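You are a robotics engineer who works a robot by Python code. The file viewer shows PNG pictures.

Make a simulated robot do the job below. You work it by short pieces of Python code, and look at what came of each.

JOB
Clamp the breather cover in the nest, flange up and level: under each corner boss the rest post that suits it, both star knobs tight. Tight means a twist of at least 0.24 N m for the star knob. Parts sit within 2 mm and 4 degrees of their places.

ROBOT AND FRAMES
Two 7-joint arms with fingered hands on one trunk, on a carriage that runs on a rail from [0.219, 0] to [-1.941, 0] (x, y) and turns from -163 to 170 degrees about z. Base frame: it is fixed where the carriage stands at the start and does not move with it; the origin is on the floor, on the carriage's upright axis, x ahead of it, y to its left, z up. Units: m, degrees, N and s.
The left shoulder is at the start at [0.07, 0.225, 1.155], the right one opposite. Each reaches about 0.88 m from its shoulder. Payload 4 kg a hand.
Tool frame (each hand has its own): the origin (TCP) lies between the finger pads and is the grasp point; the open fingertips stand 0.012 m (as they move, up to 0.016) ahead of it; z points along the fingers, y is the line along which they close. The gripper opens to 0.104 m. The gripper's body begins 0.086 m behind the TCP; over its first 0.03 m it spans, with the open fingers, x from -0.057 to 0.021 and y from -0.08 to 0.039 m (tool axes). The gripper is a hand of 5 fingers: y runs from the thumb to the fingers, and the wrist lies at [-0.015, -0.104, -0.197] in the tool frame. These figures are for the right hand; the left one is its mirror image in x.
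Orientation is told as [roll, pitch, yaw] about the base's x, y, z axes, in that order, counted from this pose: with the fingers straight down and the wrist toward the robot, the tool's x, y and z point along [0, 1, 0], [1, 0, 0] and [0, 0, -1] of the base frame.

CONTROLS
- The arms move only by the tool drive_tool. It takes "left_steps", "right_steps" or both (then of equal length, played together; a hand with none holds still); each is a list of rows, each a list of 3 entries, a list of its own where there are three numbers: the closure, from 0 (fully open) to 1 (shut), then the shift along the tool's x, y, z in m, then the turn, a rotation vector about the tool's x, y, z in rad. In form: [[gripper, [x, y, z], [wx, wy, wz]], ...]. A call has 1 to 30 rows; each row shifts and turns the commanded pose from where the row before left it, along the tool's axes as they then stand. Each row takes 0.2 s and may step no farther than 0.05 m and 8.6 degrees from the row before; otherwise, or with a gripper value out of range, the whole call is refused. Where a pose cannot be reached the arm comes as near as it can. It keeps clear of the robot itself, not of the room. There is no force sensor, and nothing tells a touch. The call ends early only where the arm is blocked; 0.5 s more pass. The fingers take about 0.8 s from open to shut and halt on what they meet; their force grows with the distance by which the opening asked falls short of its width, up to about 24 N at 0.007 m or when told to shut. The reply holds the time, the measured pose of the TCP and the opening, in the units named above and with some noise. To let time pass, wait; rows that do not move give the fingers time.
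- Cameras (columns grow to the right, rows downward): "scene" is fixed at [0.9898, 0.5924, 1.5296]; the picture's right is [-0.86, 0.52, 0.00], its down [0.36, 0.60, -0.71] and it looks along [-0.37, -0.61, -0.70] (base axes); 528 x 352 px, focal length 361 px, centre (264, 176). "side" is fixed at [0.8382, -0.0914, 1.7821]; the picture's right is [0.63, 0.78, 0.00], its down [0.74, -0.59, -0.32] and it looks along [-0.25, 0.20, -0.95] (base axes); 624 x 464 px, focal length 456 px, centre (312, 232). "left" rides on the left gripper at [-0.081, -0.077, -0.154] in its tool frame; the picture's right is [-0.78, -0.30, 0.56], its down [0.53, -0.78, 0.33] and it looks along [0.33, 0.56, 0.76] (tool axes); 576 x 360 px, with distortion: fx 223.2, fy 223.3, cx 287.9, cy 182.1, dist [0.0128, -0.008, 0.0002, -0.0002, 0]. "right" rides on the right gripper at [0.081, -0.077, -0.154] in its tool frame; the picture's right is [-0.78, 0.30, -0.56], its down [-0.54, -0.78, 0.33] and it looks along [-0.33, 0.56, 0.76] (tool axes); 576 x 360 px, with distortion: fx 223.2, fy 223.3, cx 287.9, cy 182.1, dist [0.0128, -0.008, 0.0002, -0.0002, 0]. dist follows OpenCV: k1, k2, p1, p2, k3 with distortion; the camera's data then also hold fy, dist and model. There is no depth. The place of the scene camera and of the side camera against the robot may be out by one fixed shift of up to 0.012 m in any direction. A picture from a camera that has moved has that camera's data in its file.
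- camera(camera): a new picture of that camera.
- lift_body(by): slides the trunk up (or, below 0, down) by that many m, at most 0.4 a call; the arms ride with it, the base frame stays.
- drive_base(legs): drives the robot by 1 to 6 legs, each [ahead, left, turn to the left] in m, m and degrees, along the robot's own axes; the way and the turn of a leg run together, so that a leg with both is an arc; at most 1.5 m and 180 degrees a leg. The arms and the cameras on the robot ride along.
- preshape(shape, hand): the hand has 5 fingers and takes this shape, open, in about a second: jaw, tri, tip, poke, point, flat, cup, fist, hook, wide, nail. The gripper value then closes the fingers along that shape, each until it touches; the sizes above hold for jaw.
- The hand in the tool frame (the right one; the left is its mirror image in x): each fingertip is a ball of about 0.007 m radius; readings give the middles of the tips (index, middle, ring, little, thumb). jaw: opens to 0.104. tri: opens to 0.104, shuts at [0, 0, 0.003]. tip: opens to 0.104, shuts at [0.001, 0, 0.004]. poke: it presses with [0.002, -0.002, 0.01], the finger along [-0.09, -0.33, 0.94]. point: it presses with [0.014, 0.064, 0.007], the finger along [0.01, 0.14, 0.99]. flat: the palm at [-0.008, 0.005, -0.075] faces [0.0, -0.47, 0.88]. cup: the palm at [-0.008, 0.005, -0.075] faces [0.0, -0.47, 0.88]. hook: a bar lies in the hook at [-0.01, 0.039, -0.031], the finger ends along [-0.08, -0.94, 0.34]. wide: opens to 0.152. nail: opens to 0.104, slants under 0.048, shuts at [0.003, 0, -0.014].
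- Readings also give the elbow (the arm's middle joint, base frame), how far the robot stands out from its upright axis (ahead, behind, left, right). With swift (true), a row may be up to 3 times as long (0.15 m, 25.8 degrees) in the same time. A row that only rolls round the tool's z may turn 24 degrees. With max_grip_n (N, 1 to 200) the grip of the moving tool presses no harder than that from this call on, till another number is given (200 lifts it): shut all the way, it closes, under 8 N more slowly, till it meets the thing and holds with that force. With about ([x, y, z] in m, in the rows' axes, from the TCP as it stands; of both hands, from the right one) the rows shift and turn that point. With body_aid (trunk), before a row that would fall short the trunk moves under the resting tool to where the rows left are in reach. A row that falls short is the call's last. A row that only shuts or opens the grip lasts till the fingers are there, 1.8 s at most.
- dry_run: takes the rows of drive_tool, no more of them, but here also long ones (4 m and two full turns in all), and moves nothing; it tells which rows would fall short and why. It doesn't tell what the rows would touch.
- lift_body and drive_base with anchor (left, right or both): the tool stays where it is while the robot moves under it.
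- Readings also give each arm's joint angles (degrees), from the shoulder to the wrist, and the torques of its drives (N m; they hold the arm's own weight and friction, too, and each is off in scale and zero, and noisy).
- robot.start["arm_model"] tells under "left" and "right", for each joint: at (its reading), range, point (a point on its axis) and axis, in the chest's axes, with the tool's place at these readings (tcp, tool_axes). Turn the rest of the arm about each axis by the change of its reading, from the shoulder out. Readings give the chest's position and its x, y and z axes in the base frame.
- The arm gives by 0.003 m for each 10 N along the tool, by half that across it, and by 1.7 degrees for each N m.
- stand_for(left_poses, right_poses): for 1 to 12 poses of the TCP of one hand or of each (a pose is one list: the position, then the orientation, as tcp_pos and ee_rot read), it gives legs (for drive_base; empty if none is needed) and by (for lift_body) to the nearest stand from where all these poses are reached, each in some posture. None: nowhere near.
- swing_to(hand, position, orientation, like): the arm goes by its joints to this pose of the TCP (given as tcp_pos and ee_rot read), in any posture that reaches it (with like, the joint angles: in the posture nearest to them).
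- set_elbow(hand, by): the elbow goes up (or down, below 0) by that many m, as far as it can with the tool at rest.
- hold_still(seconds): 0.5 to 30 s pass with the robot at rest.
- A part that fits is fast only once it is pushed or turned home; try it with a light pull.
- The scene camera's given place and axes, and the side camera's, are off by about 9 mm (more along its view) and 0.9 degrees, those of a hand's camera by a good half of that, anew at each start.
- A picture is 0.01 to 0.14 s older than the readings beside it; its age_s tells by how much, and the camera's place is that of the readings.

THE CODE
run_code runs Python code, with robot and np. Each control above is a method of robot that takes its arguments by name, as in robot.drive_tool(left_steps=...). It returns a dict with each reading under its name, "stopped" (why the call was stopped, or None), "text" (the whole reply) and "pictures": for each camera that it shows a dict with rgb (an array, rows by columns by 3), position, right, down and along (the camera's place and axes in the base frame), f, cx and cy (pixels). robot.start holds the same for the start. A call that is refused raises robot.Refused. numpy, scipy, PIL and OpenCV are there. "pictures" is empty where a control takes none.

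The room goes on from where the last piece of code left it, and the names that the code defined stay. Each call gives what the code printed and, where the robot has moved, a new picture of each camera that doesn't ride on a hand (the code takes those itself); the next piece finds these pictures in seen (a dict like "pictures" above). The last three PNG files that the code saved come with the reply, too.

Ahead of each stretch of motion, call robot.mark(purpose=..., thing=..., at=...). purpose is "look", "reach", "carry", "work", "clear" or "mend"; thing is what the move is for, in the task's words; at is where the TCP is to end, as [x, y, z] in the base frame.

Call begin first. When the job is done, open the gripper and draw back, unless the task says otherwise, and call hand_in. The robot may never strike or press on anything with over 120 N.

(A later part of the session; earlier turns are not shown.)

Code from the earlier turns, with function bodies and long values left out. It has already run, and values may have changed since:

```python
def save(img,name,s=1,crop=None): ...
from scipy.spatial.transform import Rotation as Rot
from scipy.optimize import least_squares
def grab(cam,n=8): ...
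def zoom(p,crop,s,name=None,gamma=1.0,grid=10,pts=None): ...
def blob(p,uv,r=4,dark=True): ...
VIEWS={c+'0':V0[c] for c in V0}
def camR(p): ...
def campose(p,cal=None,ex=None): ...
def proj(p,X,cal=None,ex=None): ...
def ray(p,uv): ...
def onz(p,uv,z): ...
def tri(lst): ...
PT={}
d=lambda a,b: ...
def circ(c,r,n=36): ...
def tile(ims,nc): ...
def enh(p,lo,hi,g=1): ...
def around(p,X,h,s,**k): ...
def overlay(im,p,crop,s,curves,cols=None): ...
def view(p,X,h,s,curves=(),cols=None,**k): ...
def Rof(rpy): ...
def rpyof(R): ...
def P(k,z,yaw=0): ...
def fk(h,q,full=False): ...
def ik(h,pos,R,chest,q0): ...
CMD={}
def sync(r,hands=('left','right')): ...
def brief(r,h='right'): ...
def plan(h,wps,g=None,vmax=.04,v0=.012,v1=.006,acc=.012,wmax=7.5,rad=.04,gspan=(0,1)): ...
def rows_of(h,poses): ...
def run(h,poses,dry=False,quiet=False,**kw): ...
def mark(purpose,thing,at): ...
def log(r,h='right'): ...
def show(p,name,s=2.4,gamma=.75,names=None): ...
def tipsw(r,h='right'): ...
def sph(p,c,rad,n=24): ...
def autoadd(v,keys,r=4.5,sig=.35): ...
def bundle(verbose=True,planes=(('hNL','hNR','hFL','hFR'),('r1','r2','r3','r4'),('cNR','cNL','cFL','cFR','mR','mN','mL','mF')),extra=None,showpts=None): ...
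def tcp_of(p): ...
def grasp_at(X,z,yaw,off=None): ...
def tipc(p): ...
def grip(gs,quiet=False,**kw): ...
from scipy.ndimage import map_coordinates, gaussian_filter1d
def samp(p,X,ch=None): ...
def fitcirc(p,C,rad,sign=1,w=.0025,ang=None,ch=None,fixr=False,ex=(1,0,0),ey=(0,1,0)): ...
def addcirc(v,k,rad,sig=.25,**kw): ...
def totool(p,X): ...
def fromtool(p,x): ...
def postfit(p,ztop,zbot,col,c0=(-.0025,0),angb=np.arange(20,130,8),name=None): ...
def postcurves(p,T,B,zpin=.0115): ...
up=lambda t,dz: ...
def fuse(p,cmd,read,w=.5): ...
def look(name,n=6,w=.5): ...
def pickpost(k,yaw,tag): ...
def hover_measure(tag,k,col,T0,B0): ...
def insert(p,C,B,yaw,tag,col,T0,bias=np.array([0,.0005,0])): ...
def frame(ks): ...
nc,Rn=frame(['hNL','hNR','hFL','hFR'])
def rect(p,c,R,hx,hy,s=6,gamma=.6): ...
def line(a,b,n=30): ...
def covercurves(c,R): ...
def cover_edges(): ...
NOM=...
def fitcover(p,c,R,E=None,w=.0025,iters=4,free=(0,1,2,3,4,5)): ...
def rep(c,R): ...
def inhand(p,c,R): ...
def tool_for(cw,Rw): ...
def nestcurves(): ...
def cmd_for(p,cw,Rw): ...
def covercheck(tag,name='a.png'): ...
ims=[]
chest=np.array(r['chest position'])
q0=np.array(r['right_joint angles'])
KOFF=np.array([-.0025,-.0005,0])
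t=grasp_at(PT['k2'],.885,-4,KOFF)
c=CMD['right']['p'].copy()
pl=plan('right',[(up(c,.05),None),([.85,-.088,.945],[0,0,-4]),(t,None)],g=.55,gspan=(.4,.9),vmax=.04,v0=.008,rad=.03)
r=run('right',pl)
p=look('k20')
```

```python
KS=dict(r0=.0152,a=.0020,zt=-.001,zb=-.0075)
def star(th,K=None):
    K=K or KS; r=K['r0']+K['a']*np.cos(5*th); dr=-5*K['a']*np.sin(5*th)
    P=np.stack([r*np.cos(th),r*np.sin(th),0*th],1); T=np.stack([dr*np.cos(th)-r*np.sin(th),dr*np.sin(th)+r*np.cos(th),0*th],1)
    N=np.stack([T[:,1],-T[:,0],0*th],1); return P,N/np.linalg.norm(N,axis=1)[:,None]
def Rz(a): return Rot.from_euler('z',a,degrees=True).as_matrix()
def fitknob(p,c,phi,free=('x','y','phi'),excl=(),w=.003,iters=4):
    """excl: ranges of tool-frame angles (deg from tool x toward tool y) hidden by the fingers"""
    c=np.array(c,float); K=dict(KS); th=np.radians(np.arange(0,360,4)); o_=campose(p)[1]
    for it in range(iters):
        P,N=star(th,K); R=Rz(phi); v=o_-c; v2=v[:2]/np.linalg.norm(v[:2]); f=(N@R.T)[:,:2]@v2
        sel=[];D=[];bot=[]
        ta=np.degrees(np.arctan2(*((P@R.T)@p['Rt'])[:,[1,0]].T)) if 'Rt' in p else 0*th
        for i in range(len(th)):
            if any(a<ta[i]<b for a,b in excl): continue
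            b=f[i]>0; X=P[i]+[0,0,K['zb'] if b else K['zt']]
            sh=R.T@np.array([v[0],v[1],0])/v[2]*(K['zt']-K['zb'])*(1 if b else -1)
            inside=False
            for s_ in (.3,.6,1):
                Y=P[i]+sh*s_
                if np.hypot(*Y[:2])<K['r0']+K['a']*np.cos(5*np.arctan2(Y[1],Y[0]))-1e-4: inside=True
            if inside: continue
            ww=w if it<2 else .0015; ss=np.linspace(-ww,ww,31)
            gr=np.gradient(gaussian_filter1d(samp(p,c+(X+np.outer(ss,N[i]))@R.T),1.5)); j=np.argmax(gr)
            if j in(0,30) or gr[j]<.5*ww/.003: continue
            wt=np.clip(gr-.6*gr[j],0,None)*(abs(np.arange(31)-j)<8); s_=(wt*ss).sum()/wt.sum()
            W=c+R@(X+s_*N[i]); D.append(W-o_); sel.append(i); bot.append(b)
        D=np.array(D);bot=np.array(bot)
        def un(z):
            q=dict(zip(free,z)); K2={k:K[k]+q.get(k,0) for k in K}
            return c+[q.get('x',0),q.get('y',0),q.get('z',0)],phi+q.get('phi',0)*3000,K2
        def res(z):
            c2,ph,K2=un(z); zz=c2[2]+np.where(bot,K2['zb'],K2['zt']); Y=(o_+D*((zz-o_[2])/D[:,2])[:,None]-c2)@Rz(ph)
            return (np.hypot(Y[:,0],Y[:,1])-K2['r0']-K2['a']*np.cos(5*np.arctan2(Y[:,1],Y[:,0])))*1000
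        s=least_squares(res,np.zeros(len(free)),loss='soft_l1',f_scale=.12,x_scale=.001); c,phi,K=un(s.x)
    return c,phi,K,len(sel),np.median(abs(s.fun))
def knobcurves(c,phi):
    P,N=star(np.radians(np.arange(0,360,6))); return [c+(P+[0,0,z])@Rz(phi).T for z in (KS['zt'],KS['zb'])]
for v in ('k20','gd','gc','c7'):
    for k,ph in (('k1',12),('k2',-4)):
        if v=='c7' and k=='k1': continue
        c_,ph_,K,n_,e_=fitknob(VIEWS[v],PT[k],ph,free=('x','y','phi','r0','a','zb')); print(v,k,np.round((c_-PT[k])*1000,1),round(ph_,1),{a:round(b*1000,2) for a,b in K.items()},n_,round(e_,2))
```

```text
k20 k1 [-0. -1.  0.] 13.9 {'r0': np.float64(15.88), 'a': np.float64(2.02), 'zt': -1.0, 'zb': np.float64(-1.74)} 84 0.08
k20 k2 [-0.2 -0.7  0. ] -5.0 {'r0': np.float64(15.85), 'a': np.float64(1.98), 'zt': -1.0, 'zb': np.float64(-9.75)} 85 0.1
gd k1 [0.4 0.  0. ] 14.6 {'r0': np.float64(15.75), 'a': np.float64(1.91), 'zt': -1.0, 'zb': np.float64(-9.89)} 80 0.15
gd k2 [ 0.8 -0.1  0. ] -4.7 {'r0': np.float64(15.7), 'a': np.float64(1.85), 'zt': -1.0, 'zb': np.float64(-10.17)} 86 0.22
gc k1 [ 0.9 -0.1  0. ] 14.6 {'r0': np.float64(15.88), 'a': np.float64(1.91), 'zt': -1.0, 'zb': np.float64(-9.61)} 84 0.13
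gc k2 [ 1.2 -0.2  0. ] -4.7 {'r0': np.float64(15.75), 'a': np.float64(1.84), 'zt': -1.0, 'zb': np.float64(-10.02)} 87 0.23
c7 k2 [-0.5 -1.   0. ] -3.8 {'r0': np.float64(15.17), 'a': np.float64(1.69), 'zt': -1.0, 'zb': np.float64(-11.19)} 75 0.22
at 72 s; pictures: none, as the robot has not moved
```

```python
KS.update(r0=.0158,a=.00195,zb=-.0098)
CMD['right']['p']=CMD['right']['p']+[-.0004,.0003,.0012]
PT['k2']=PT['k2']+[-.0001,-.0006,0]; PT['k1']=PT['k1']+[0,-.0007,0]
t=grasp_at(PT['k2'],.841,-5,KOFF)
r=run('right',plan('right',[(up(t,.02),[0,0,-5]),(t,None)],vmax=.018,v0=.01,v1=.005,acc=.006,rad=.01))
EX=((-125,-65),)
def knobcheck(tag,c,phi,excl=EX,name='a.png',free=('x','y','phi'),w=.003):
    p=look(tag); c_,ph_,K,n_,e_=fitknob(p,c,phi,excl=excl,free=free,w=w)
    print('knob',np.round(c_,4),'phi',round(ph_,1),'in tool',np.round(totool(p,c_),4),'rel yaw',round(ph_-rpyof(p['Rt'])[2],1),n_,round(e_,2))
    view(p,fromtool(p,[0,0,.004]),50,11,knobcurves(c_,ph_),gamma=.55).save(name)
    return p,c_,ph_
p,kc,kphi=knobcheck('k21',PT['k2'],-5)
```

```text
t 73.1 stopped None tcp [0.8941, -0.0985, 0.841] [0.1, 0.1, -5.0] gap 0.0463 cmd [ 0.8927 -0.0974  0.841 ] [ 0.  0. -5.]
 q [77.2, 21.9, -88.7, 70.6, -133.0, 63.2, -115.8] tq [27.3, 0.0, 6.27, 1.8, -0.81, -0.49, -0.15] elbow [0.5683, -0.3339, 1.0846] chest [0.1795, 0.0006, 1.1534]
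 tips [[0.0064, 0.031, 0.0045], [-0.0111, 0.0298, 0.0037], [-0.0273, 0.0308, -0.001], [-0.0422, 0.0332, -0.012], [0.0002, -0.0312, 0.0026]]
k21 tcp [ 0.8931 -0.0977  0.8409] [ 0.09  0.12 -4.85] cam-cmd [-0.3  0.1 -0.6] read-cmd [ 1.4 -1.1  0. ]
knob [ 0.8917 -0.0982  0.8427] phi -4.9 in tool [-0.0006 -0.0013 -0.0019] rel yaw -0.1 69 0.1
at 73 s; pictures: scene, side, a.png
```

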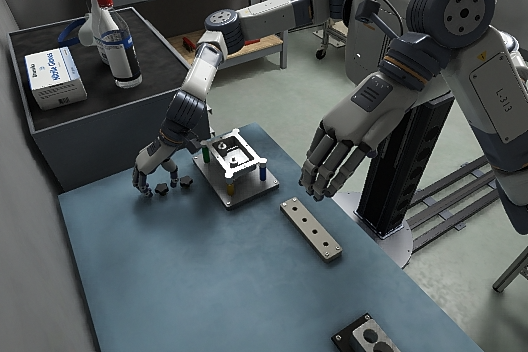

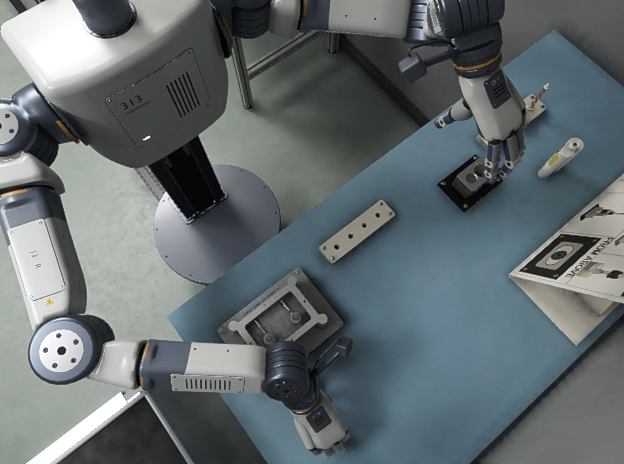

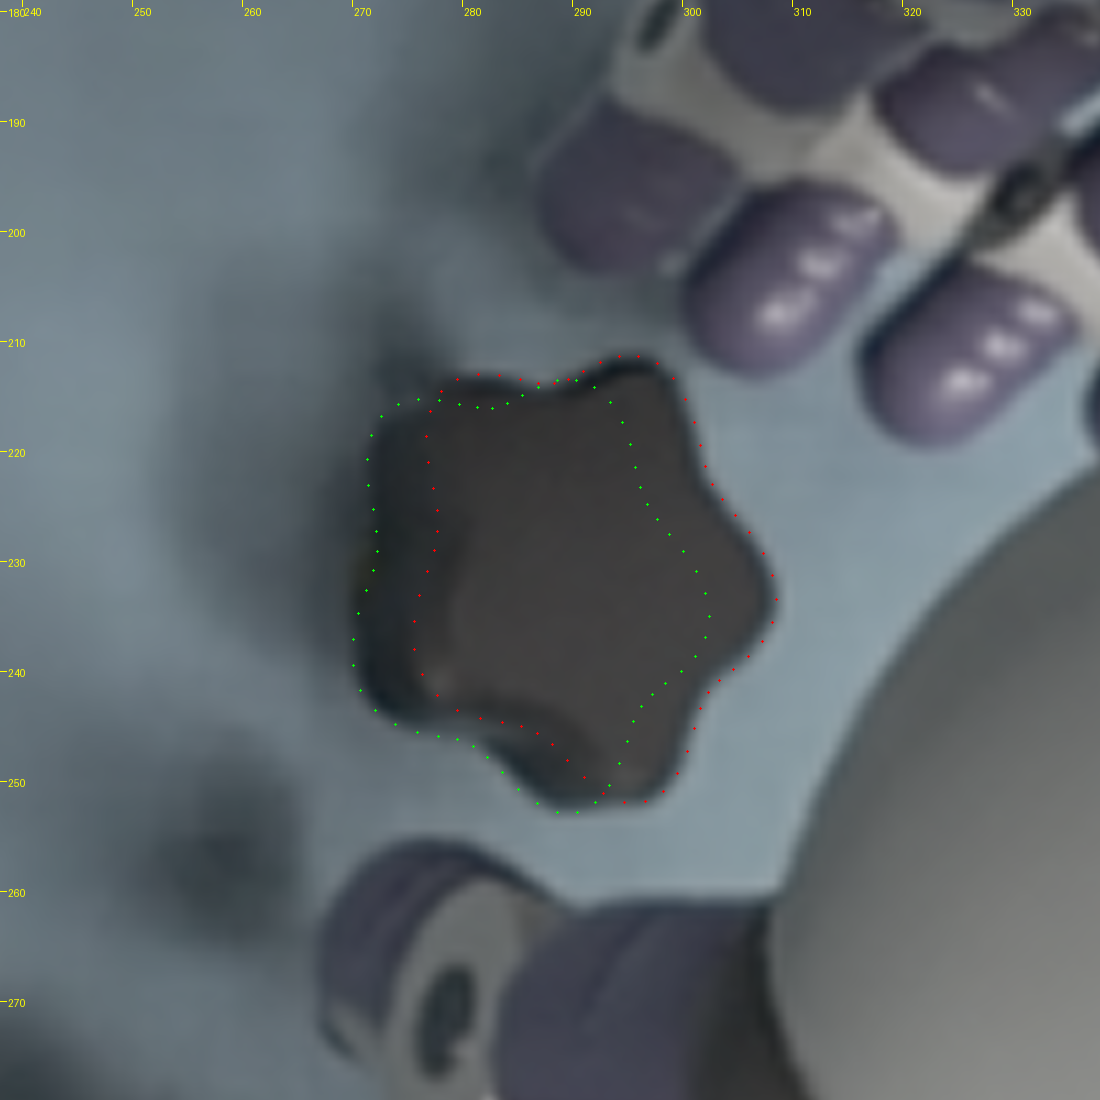

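```python
for v in ('k20','k21'):
  for k,ph in (('k2',-5),('k1',14.3)):
    c_,ph_,K,n_,e_=fitknob(VIEWS[v],PT[k],ph,free=('x','y','z','phi')); print(v,k,np.round((c_-PT[k])*1000,1),round(ph_,1),np.round(totool(VIEWS[v],c_),4),n_,round(e_,2))
    c_,ph_,K,n_,e_=fitknob(VIEWS[v],PT[k],ph); print('   ',np.round((c_-PT[k])*1000,1),round(ph_,1),n_,round(e_,2))
c=CMD['right']; t=c['p']+c['R']@np.array([.0012,-.0003,0])
run('right',[(t,c['R'],.59)],quiet=True)
r=grip([1.0],max_grip_n=14)
EX=((-125,-60),(60,130))
p,kc,kphi=knobcheck('k22',fromtool(p,[-.002,-.001,-.0019]),-5,excl=EX)
```

```text
k20 k2 [-0.2  0.1  0.6] -5.0 [-0.0033 -0.0001  0.0426] 85 0.12
    [-0.1 -0.2  0. ] -5.0 85 0.1
k20 k1 [-0.1  0.5  1.6] 14.1 [ 0.0016 -0.0634  0.0418] 77 0.1
    [-0.  -0.3  0. ] 14.0 75 0.13
k21 k2 [-0.4  1.8  0.3] -4.8 [-0.0005 -0.0014 -0.0022] 84 0.09
    [-0.3  1.6  0. ] -4.8 84 0.09
k21 k1 [-0.1  2.1  1. ] 14.1 [ 0.0032 -0.0646 -0.0028] 76 0.06
    [-0.1  1.5  0. ] 14.1 76 0.11
t 75.1 stopped None tcp [0.8923, -0.098, 0.8414] [0.1, 0.1, -5.0] gap 0.0256 cmd [ 0.8926 -0.0962  0.841 ] [ 0.  0. -5.]
 q [77.2, 21.8, -88.8, 70.6, -133.1, 63.3, -115.7] tq [27.69, 0.29, 6.83, 1.74, -0.72, -0.4, -0.26] elbow [0.5666, -0.3302, 1.081] chest [0.1795, 0.0006, 1.1534]
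 tips [[0.0064, 0.0199, 0.0036], [-0.011, 0.0191, 0.0039], [-0.0268, 0.0145, 0.0011], [-0.0438, 0.0153, -0.0113], [-0.0001, -0.0213, 0.0021]]
k22 tcp [ 0.8925 -0.0966  0.8408] [ 0.14  0.1  -4.76] cam-cmd [ 0.   0.2 -1.5] read-cmd [-0.3 -1.8  0.4]
knob [ 0.893  -0.0998  0.8428] phi -4.6 in tool [-0.0031  0.0008 -0.002 ] rel yaw 0.2 48 0.13
at 75 s; pictures: scene, side, a.png
```

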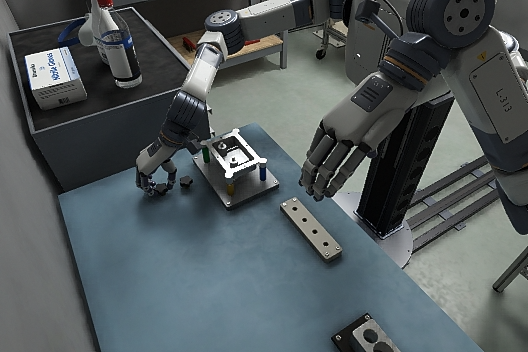

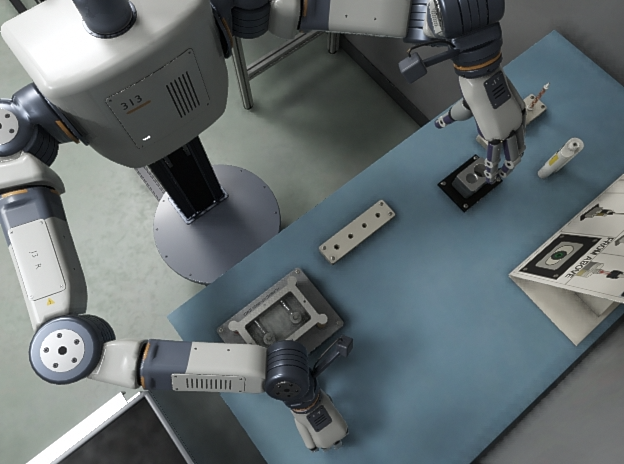

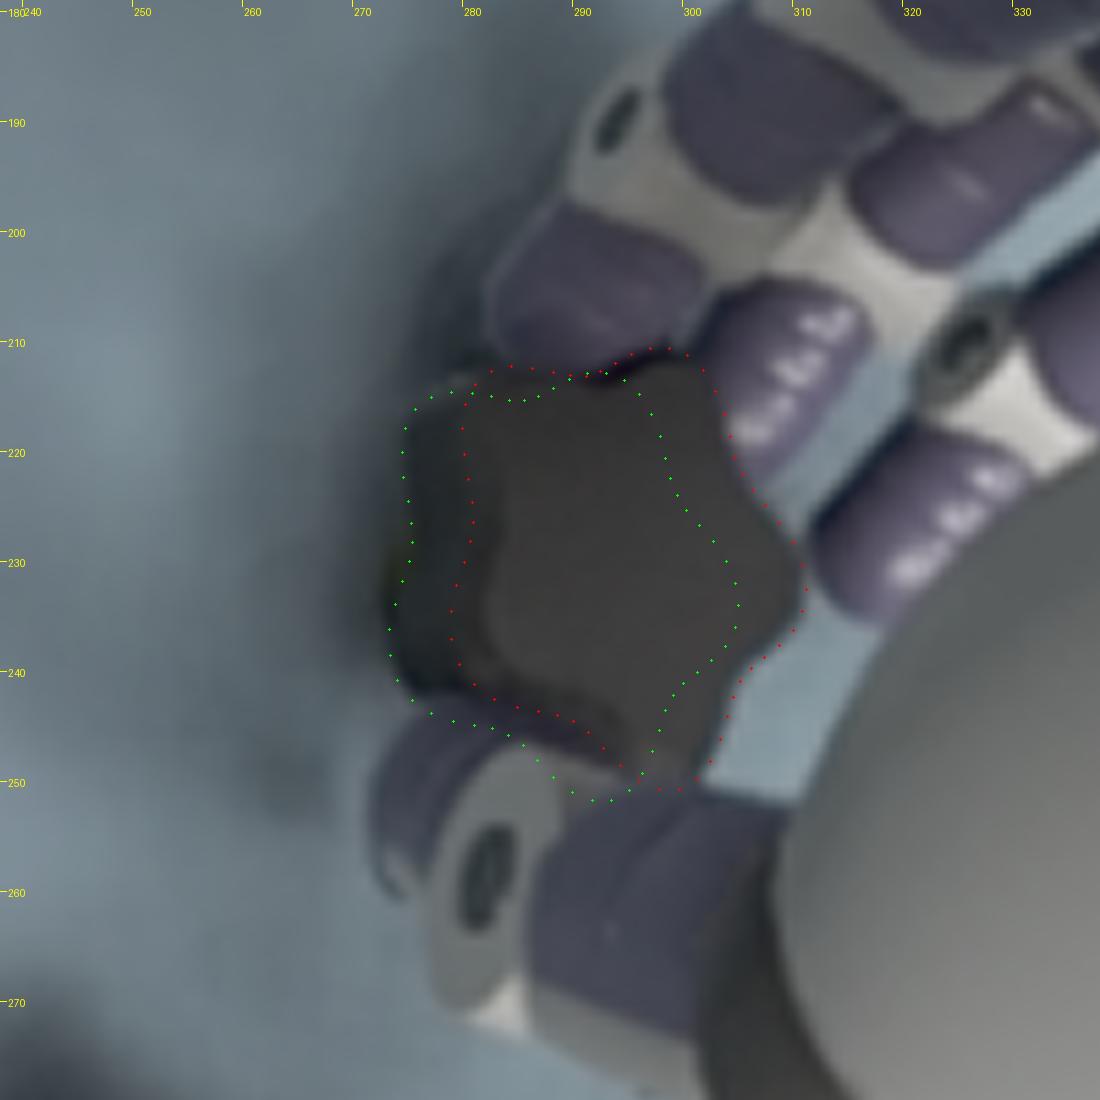

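```python
KH=totool(p,kc); c=CMD['right']['p'].copy()
t=grasp_at(PT['sL'],.955,45,np.array([KH[0],KH[1],0])); mark('carry','star knob',[t[0],t[1],.93])
pl=plan('right',[([c[0],c[1],.90],None),([.80,-.062,.962],[0,0,22]),(t,[0,0,45])],vmax=.04,v0=.008,rad=.04)
print(np.round([q[0] for q in pl],3))
r=run('right',pl)
p=look('k23'); kc,kphi,K,n_,e_=fitknob(p,fromtool(p,KH),45,excl=EX); print(np.round(totool(p,kc),4),kphi,n_,e_)
cw=nc.copy(); cw[2]=.9
crop3=(150,120,370,340)
im=zoom(p,crop3,6,None,.6,grid=20); overlay(im,p,crop3,6,knobcurves(kc,kphi)); overlay(im,p,crop3,6,covercurves(cw,Rn)+[circ(PT[k],.0033,16) for k in('sL','sR')],['yellow']).save('a.png')
show(p,'b.png',names=['sL','sR'])
```

```text
[[ 0.893 -0.096  0.848]
 [ 0.893 -0.096  0.867]
 [ 0.886 -0.094  0.895]
 [ 0.87  -0.088  0.914]
 [ 0.848 -0.08   0.93 ]
 [ 0.824 -0.071  0.946]
 [ 0.799 -0.062  0.956]
 [ 0.773 -0.053  0.959]
 [ 0.747 -0.043  0.958]
 [ 0.727 -0.036  0.956]
 [ 0.715 -0.032  0.955]
 [ 0.711 -0.031  0.955]]
t 77.9 stopped None tcp [0.7097, -0.031, 0.9552] [0.0, -0.3, 45.2] gap 0.0231 cmd [ 0.7108 -0.0309  0.955 ] [ 0.  0. 45.]
 q [83.8, 37.3, -82.8, 110.1, -111.6, 62.2, -148.9] tq [23.35, -0.19, 7.6, 1.04, -0.36, -0.68, -0.17] elbow [0.5318, -0.4126, 1.1271] chest [0.1794, 0.0005, 1.1536]
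 tips [[0.0057, 0.0172, 0.004], [-0.011, 0.0191, 0.0039], [-0.0275, 0.0121, 0.0004], [-0.0425, 0.014, -0.0121], [0.0003, -0.021, 0.0028]]
k23 tcp [ 0.7103 -0.0308  0.955 ] [ 0.08 -0.16 45.14] cam-cmd [-0.8  0.6 -0.1] read-cmd [-1.1 -0.1  0.2]
[-0.0027 -0.0002 -0.002 ] 45.45117025659486 51 0.127388573845349
at 78 s; pictures: scene, side, a.png, b.png
```

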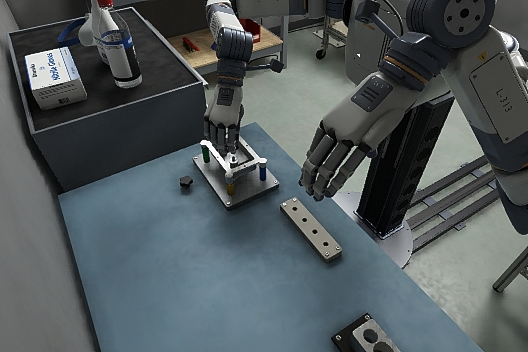

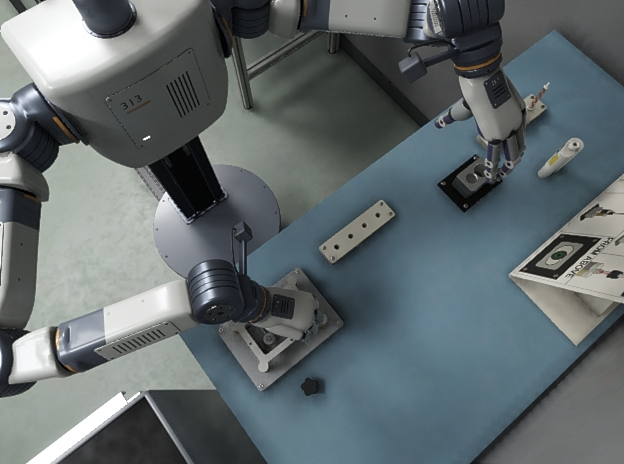

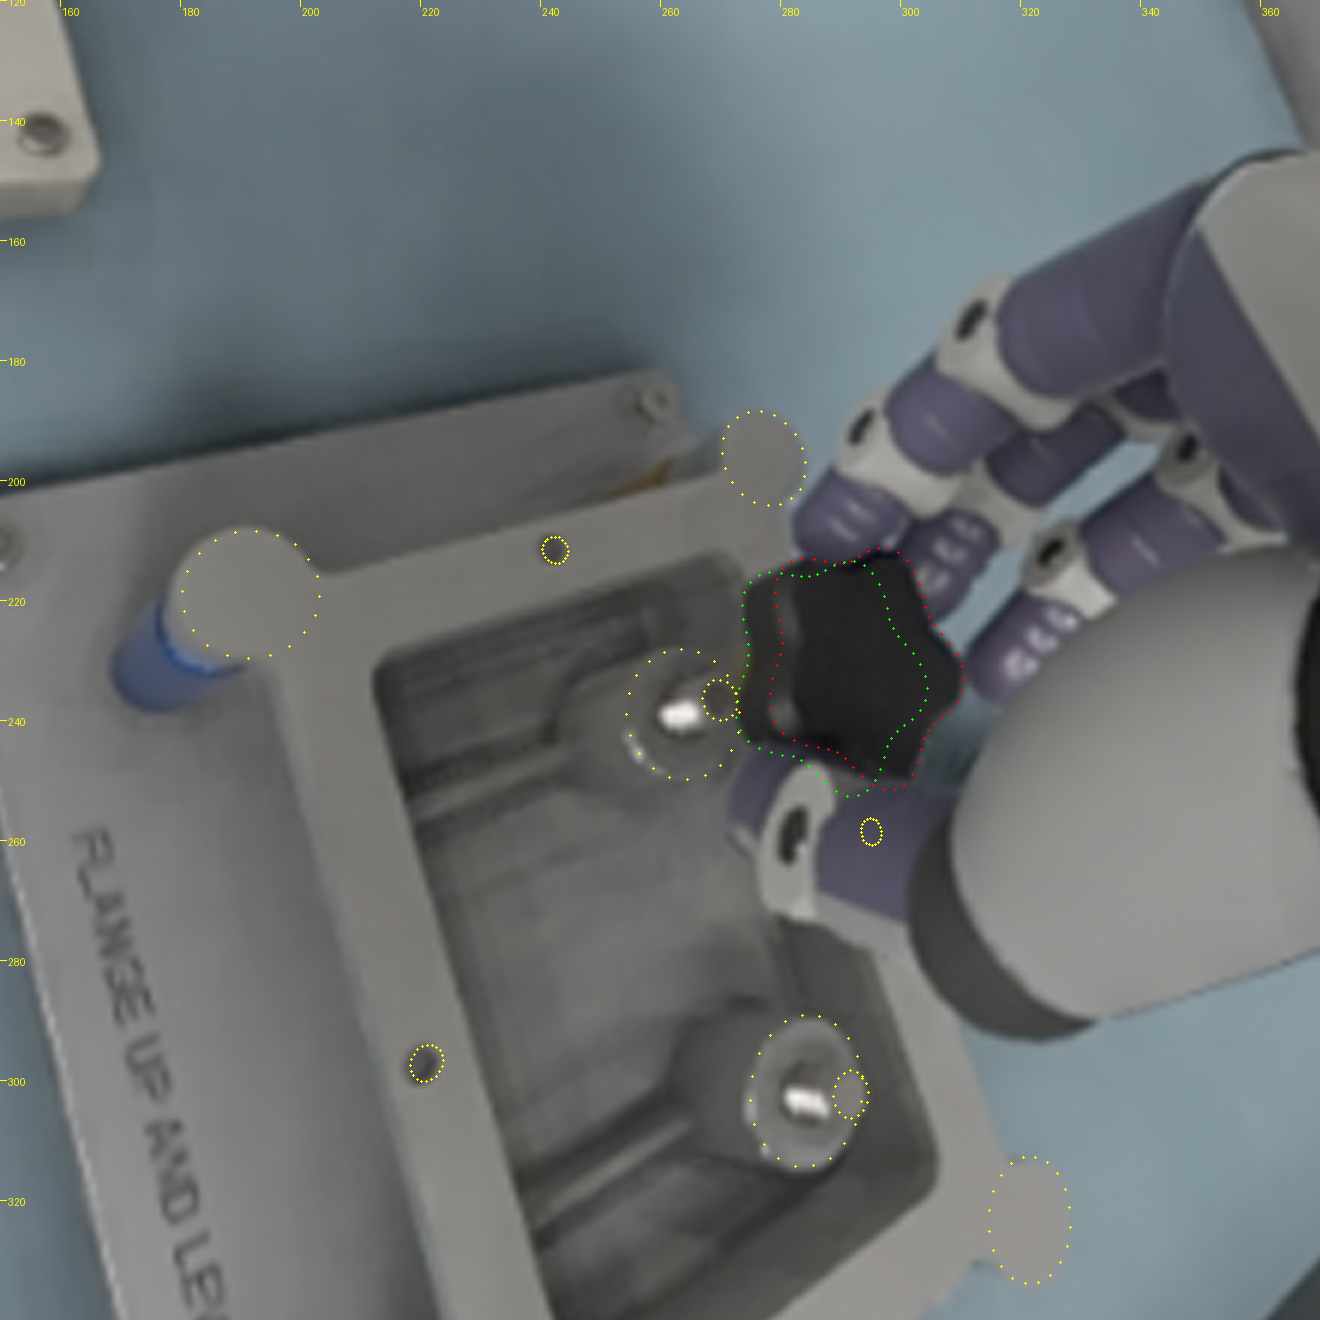

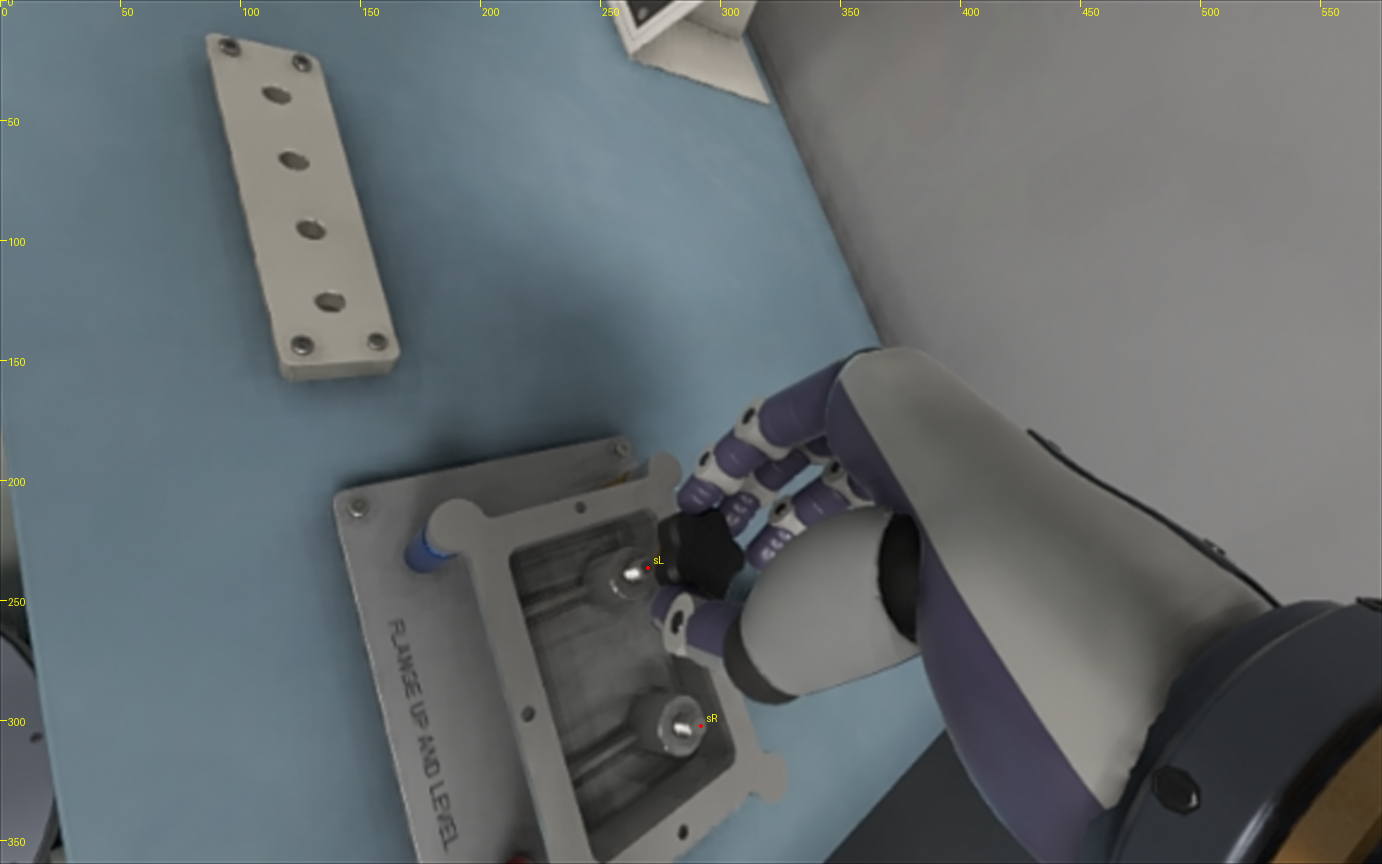

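```python
def edges2():
    E=[]
    def arc(k,r,a0,a1,st=12):
        for a in np.radians(np.arange(a0,a1,st)):
            n=np.array([np.cos(a),np.sin(a),0]); E.append((np.array([*NOM[k],0])/1000+r*n,n,k))
    arc('cNL',.0096,30,150); arc('cFL',.0096,-20,110); arc('cFR',.0096,-140,60)
    for k in('mL','mN','mR'): arc(k,.0024,0,360,30)
    arc('tR',.011,-100,100,15)
    for x in np.arange(-34,30,5): E.append((np.array([x/1000,.0703,0]),np.array([0,1.,0]),'L'))
    for y in np.arange(-50,50,5): E.append((np.array([-.035,y/1000,0]),np.array([1.,0,0]),'Ni'))
    return E
c_,R_,n_,e_=fitcover(p,cw,Rn,E=edges2()); print(rep(c_,R_),n_,e_,'nest centre',nc)
for k in ['r1','r2','r3','r4']:
    C,rr_,e=fitcirc(p,PT[k],.0056); print(k,np.round((C-PT[k])*1000,1))
ims=[view(enh(p,20,150,.8),PT[k]-[0,0,.005],15,18,[circ(PT[k],.0031,16),circ(PT[k]-[0,0,.013],.004,16)],grid=5) for k in('sL','sR')]
p21=VIEWS['k21']; k21=fitknob(p21,PT['k2'],-5)[0]
for pp,cc_,ph in ((p21,k21,-5),(p,kc,kphi)):
    ims.append(view(enh(pp,5,110,.7),cc_-[0,0,.015],22,12.2,knobcurves(cc_,ph)+[circ(cc_-[0,0,.0235],.0075,30)],grid=5))
tile(ims,2).save('a.png')
```

```text
(array([ 0.6984, -0.0646,  0.9014]), array([ 0.24,  0.1 , -0.02])) 121 0.09488693088932783 nest centre [ 0.69962465 -0.06477802  0.83497253]
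r1 [-0.9  0.5  0. ]
r2 [-1.   0.6  0. ]
r3 [-0.6  0.9  0. ]
r4 [-0.7  0.9  0. ]
at 78 s; pictures: a.png
```

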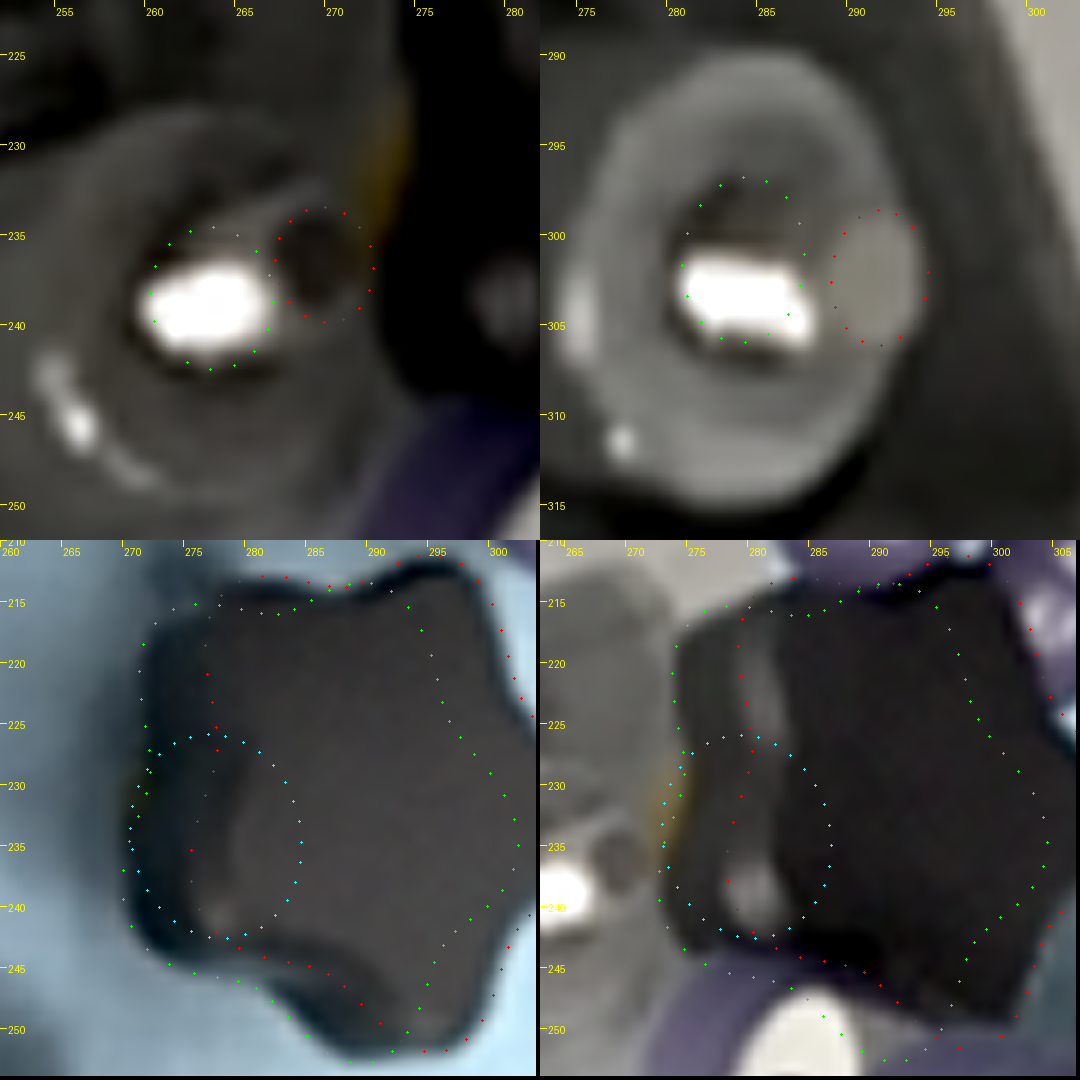

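```python
S=onz(p,(269.5,236.5),.913); KH=totool(p,kc)
dxy=S-fromtool(p,KH+[0,0,.0235]); dxy[2]=0; print(np.round(dxy*1000,1))
t=CMD['right']['p']+dxy; t[2]=.9305
r=run('right',plan('right',[(up(t,.012),None),(t,None)],vmax=.006,v0=.005,v1=.002,acc=.002,rad=.003))
CP,CR=c_.copy(),R_.copy(); CP=np.array([.6993,-.0650,.9005]); CR=Rn
def viewfix(p,E=None):
    """shift of the view that makes the cover sit where it is"""
    c_,R_,n_,e_=fitcover(p,CP,CR,E=edges2() if E is None else E,free=(0,1,2)); return CP-c_,n_,e_
print('k23 fix',viewfix(VIEWS['k23']))
p,kc,kphi=knobcheck('k24',fromtool(dict(tcp=CMD['right']['p'],Rt=CMD['right']['R']),KH),45,excl=EX)
print('k24 fix',viewfix(p))
```

```text
[0.8 0.6 0. ]
t 79.4 stopped None tcp [0.7117, -0.0308, 0.9299] [0.0, 0.0, 45.1] gap 0.0231 cmd [ 0.7117 -0.0302  0.9305] [ 0.  0. 45.]
 q [81.4, 37.1, -84.1, 109.7, -114.7, 60.2, -148.5] tq [22.17, 0.21, 7.69, 1.9, -0.45, -0.87, -0.2] elbow [0.5322, -0.4136, 1.1139] chest [0.1795, 0.0005, 1.1536]
 tips [[0.0057, 0.0172, 0.004], [-0.011, 0.0191, 0.0039], [-0.0275, 0.0121, 0.0004], [-0.0425, 0.014, -0.0121], [0.0003, -0.021, 0.0028]]
k23 fix (array([ 0.00080262, -0.00047471, -0.00077681]), 121, np.float64(0.10474376975612401))
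k24 tcp [ 0.7117 -0.0302  0.9302] [ 0.14 -0.12 45.16] cam-cmd [ 0.1  1.  -0.4] read-cmd [ 0.  -0.6 -0.6]
knob [ 0.7133 -0.0323  0.9325] phi 46.2 in tool [-0.0026 -0.0004 -0.0023] rel yaw 1.0 51 0.14
k24 fix (array([-4.03049810e-05, -1.29134842e-05, -4.90821655e-04]), 120, np.float64(0.0952067850744526))
at 79 s; pictures: scene, side, a.png
```

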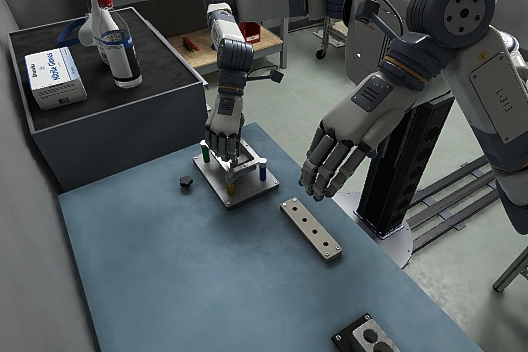

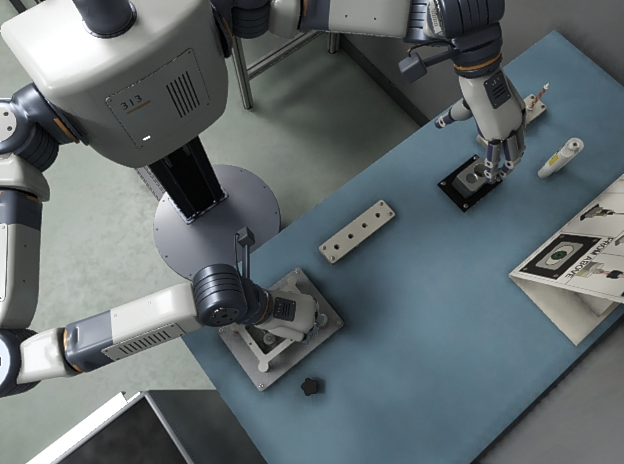

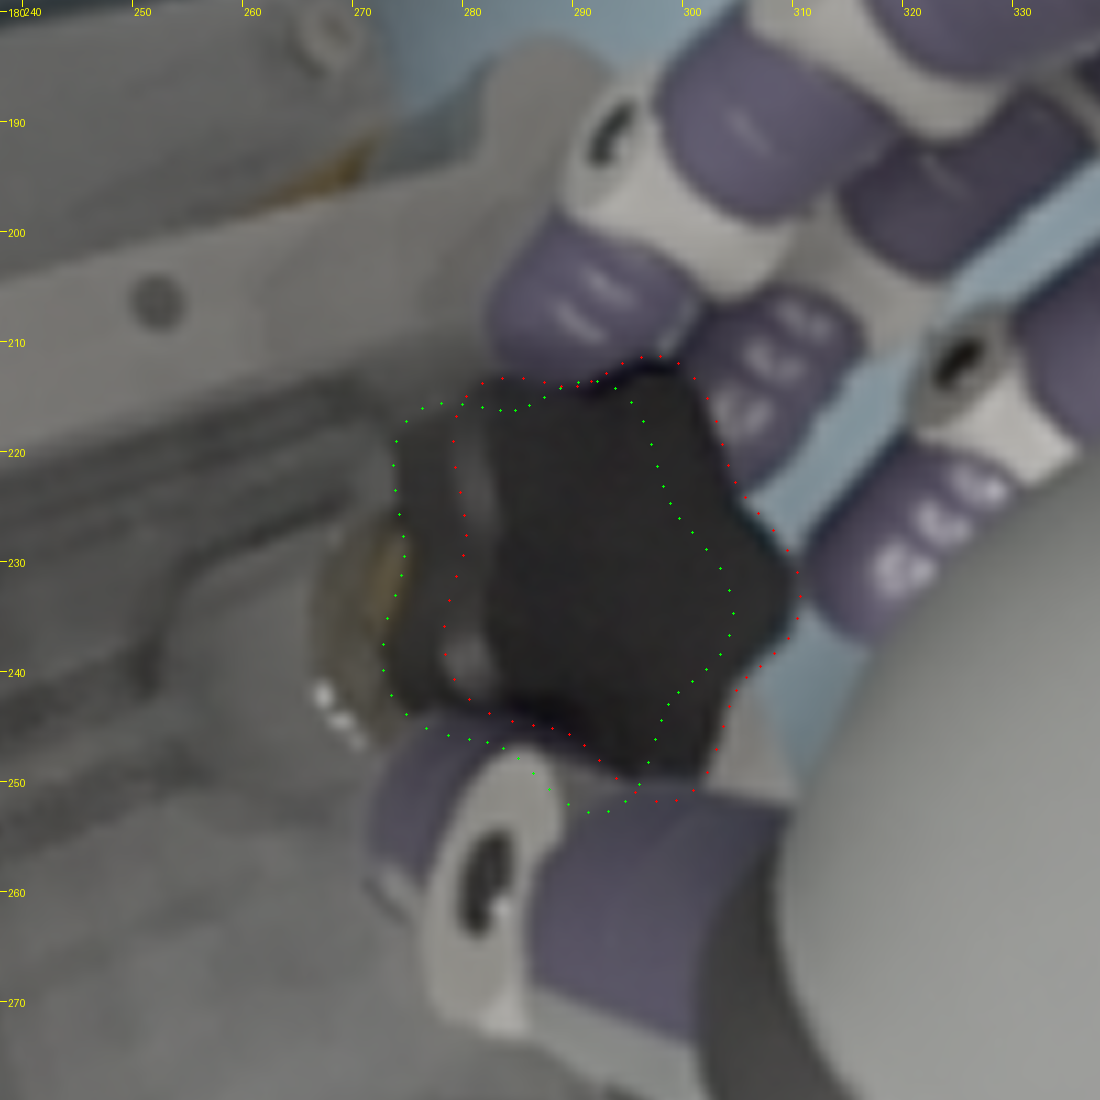

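```python
t=up(CMD['right']['p'],-.0045)
r=run('right',plan('right',[(t,None)],vmax=.002,v0=.002,v1=.001,acc=.001))
def held(tag,**k):
    p,kc,kphi=knobcheck(tag,fromtool(dict(tcp=CMD['right']['p'],Rt=CMD['right']['R']),KH),rpyof(CMD['right']['R'])[2],excl=EX,**k); return p,kc,kphi
p,kc,kphi=held('k25'); print('fix',viewfix(p))
```

```text
t 80.5 stopped None tcp [0.7118, -0.0304, 0.9267] [0.0, -0.1, 45.1] gap 0.024 cmd [ 0.7117 -0.0302  0.926 ] [ 0.  0. 45.]
 q [81.0, 37.2, -84.2, 109.6, -115.1, 59.9, -148.5] tq [21.01, 0.13, 6.48, 1.49, -0.21, -0.31, -0.3] elbow [0.5335, -0.4158, 1.1115] chest [0.1792, 0.0006, 1.1536]
 tips [[0.0057, 0.0172, 0.004], [-0.0113, 0.0181, 0.0045], [-0.0275, 0.0121, 0.0004], [-0.0425, 0.014, -0.0121], [0.0003, -0.021, 0.0028]]
k25 tcp [ 0.7118 -0.0299  0.9268] [ 0.09 -0.3  45.12] cam-cmd [0.5 1.8 2.7] read-cmd [ 0.1 -0.2  0.7]
knob [ 0.7147 -0.0324  0.928 ] phi 45.7 in tool [-0.0038  0.0002 -0.0012] rel yaw 0.5 51 0.1
fix (array([-6.27359426e-05, -2.98533062e-04,  1.02245801e-04]), 121, np.float64(0.0920646272127877))
at 81 s; pictures: scene, side, a.png
```

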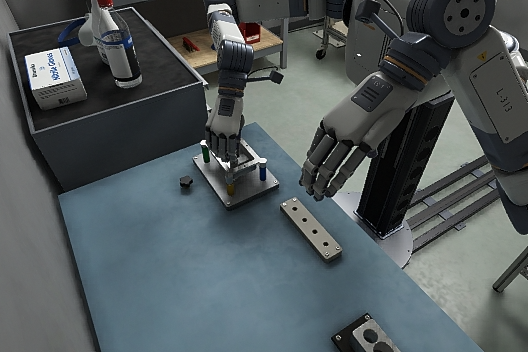

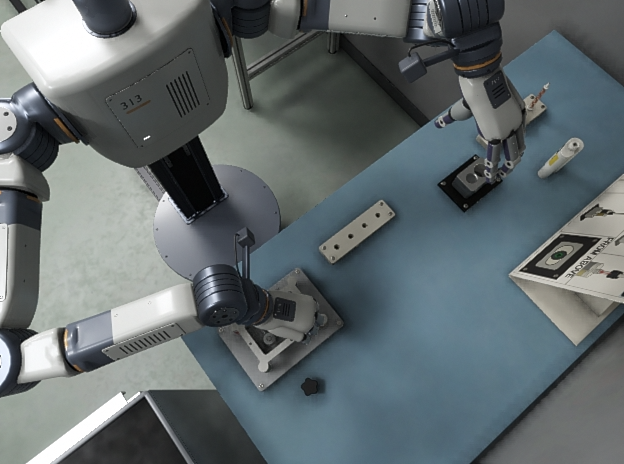

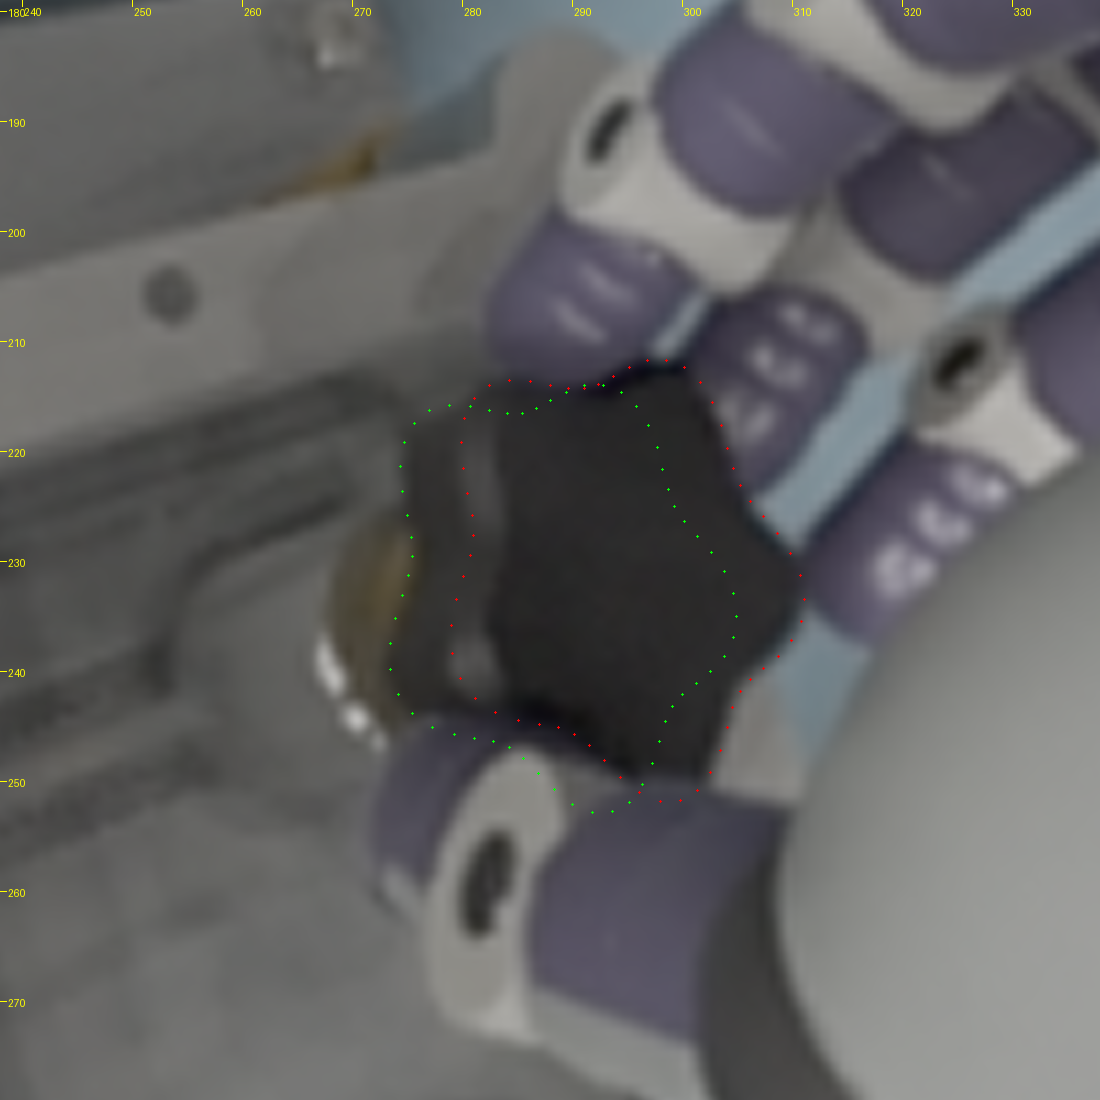

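```python
def arc_poses(axis,dyaw,dz,g=None,step=8.0,first=4.0,last=4.0):
    c=CMD['right']; g=c['g'] if g is None else g; A=abs(dyaw)
    for n in range(1,60):
        st=np.array([min(step,first*(i+1),last*(n-i)) for i in range(n)])
        if st.sum()>=A: break
    fr=np.cumsum(st)/st.sum(); ax=np.array([axis[0],axis[1],0]); out=[]
    for f in fr:
        R=Rz(dyaw*f); out.append((ax+R@(c['p']-ax)+[0,0,dz*f],R@c['R'],g))
    return out
AX=np.array([.7135,-.0324])
pl=arc_poses(AX,-144,-.0015); run('right',pl,dry=True)
mark('work','star knob',pl[-1][0])
r=run('right',pl,max_grip_n=20)
p,kc,kphi=held('k26'); show(p,'b.png',names=['sL','sR'])
```

```text
19 every row is in reach
right fingertips at the last pose, as now bent (base frame): [[0.719, -0.053, 0.92], [0.702, -0.051, 0.92], [0.688, -0.042, 0.924], [0.671, -0.042, 0.936], [0.719, -0.014, 0.921]]
t 84.7 stopped None tcp [0.716, -0.0347, 0.9259] [0.4, -0.2, -99.1] gap 0.0218 cmd [ 0.7162 -0.0331  0.9245] [  0.   0. -99.]
 q [99.4, 0.9, -109.2, 73.4, -83.1, 111.1, -12.2] tq [22.41, 1.62, 3.67, -0.98, 0.13, 0.68, -0.24] elbow [0.5871, -0.2081, 1.2029] chest [0.1792, 0.001, 1.1532]
 tips [[0.0061, 0.017, 0.0042], [-0.0113, 0.0181, 0.0045], [-0.0275, 0.0121, 0.0004], [-0.0425, 0.014, -0.0121], [0.0002, -0.021, 0.0021]]
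k26 tcp [ 0.7162 -0.0333  0.9251] [  0.4   -0.16 -99.18] cam-cmd [0.2 0.9 1.2] read-cmd [-0.2 -1.6  1.4]
knob [ 0.7118 -0.0329  0.9265] phi -97.8 in tool [-0.0044  0.0003 -0.0014] rel yaw 1.4 44 0.22
at 85 s; pictures: scene, side, a.png, b.png
```

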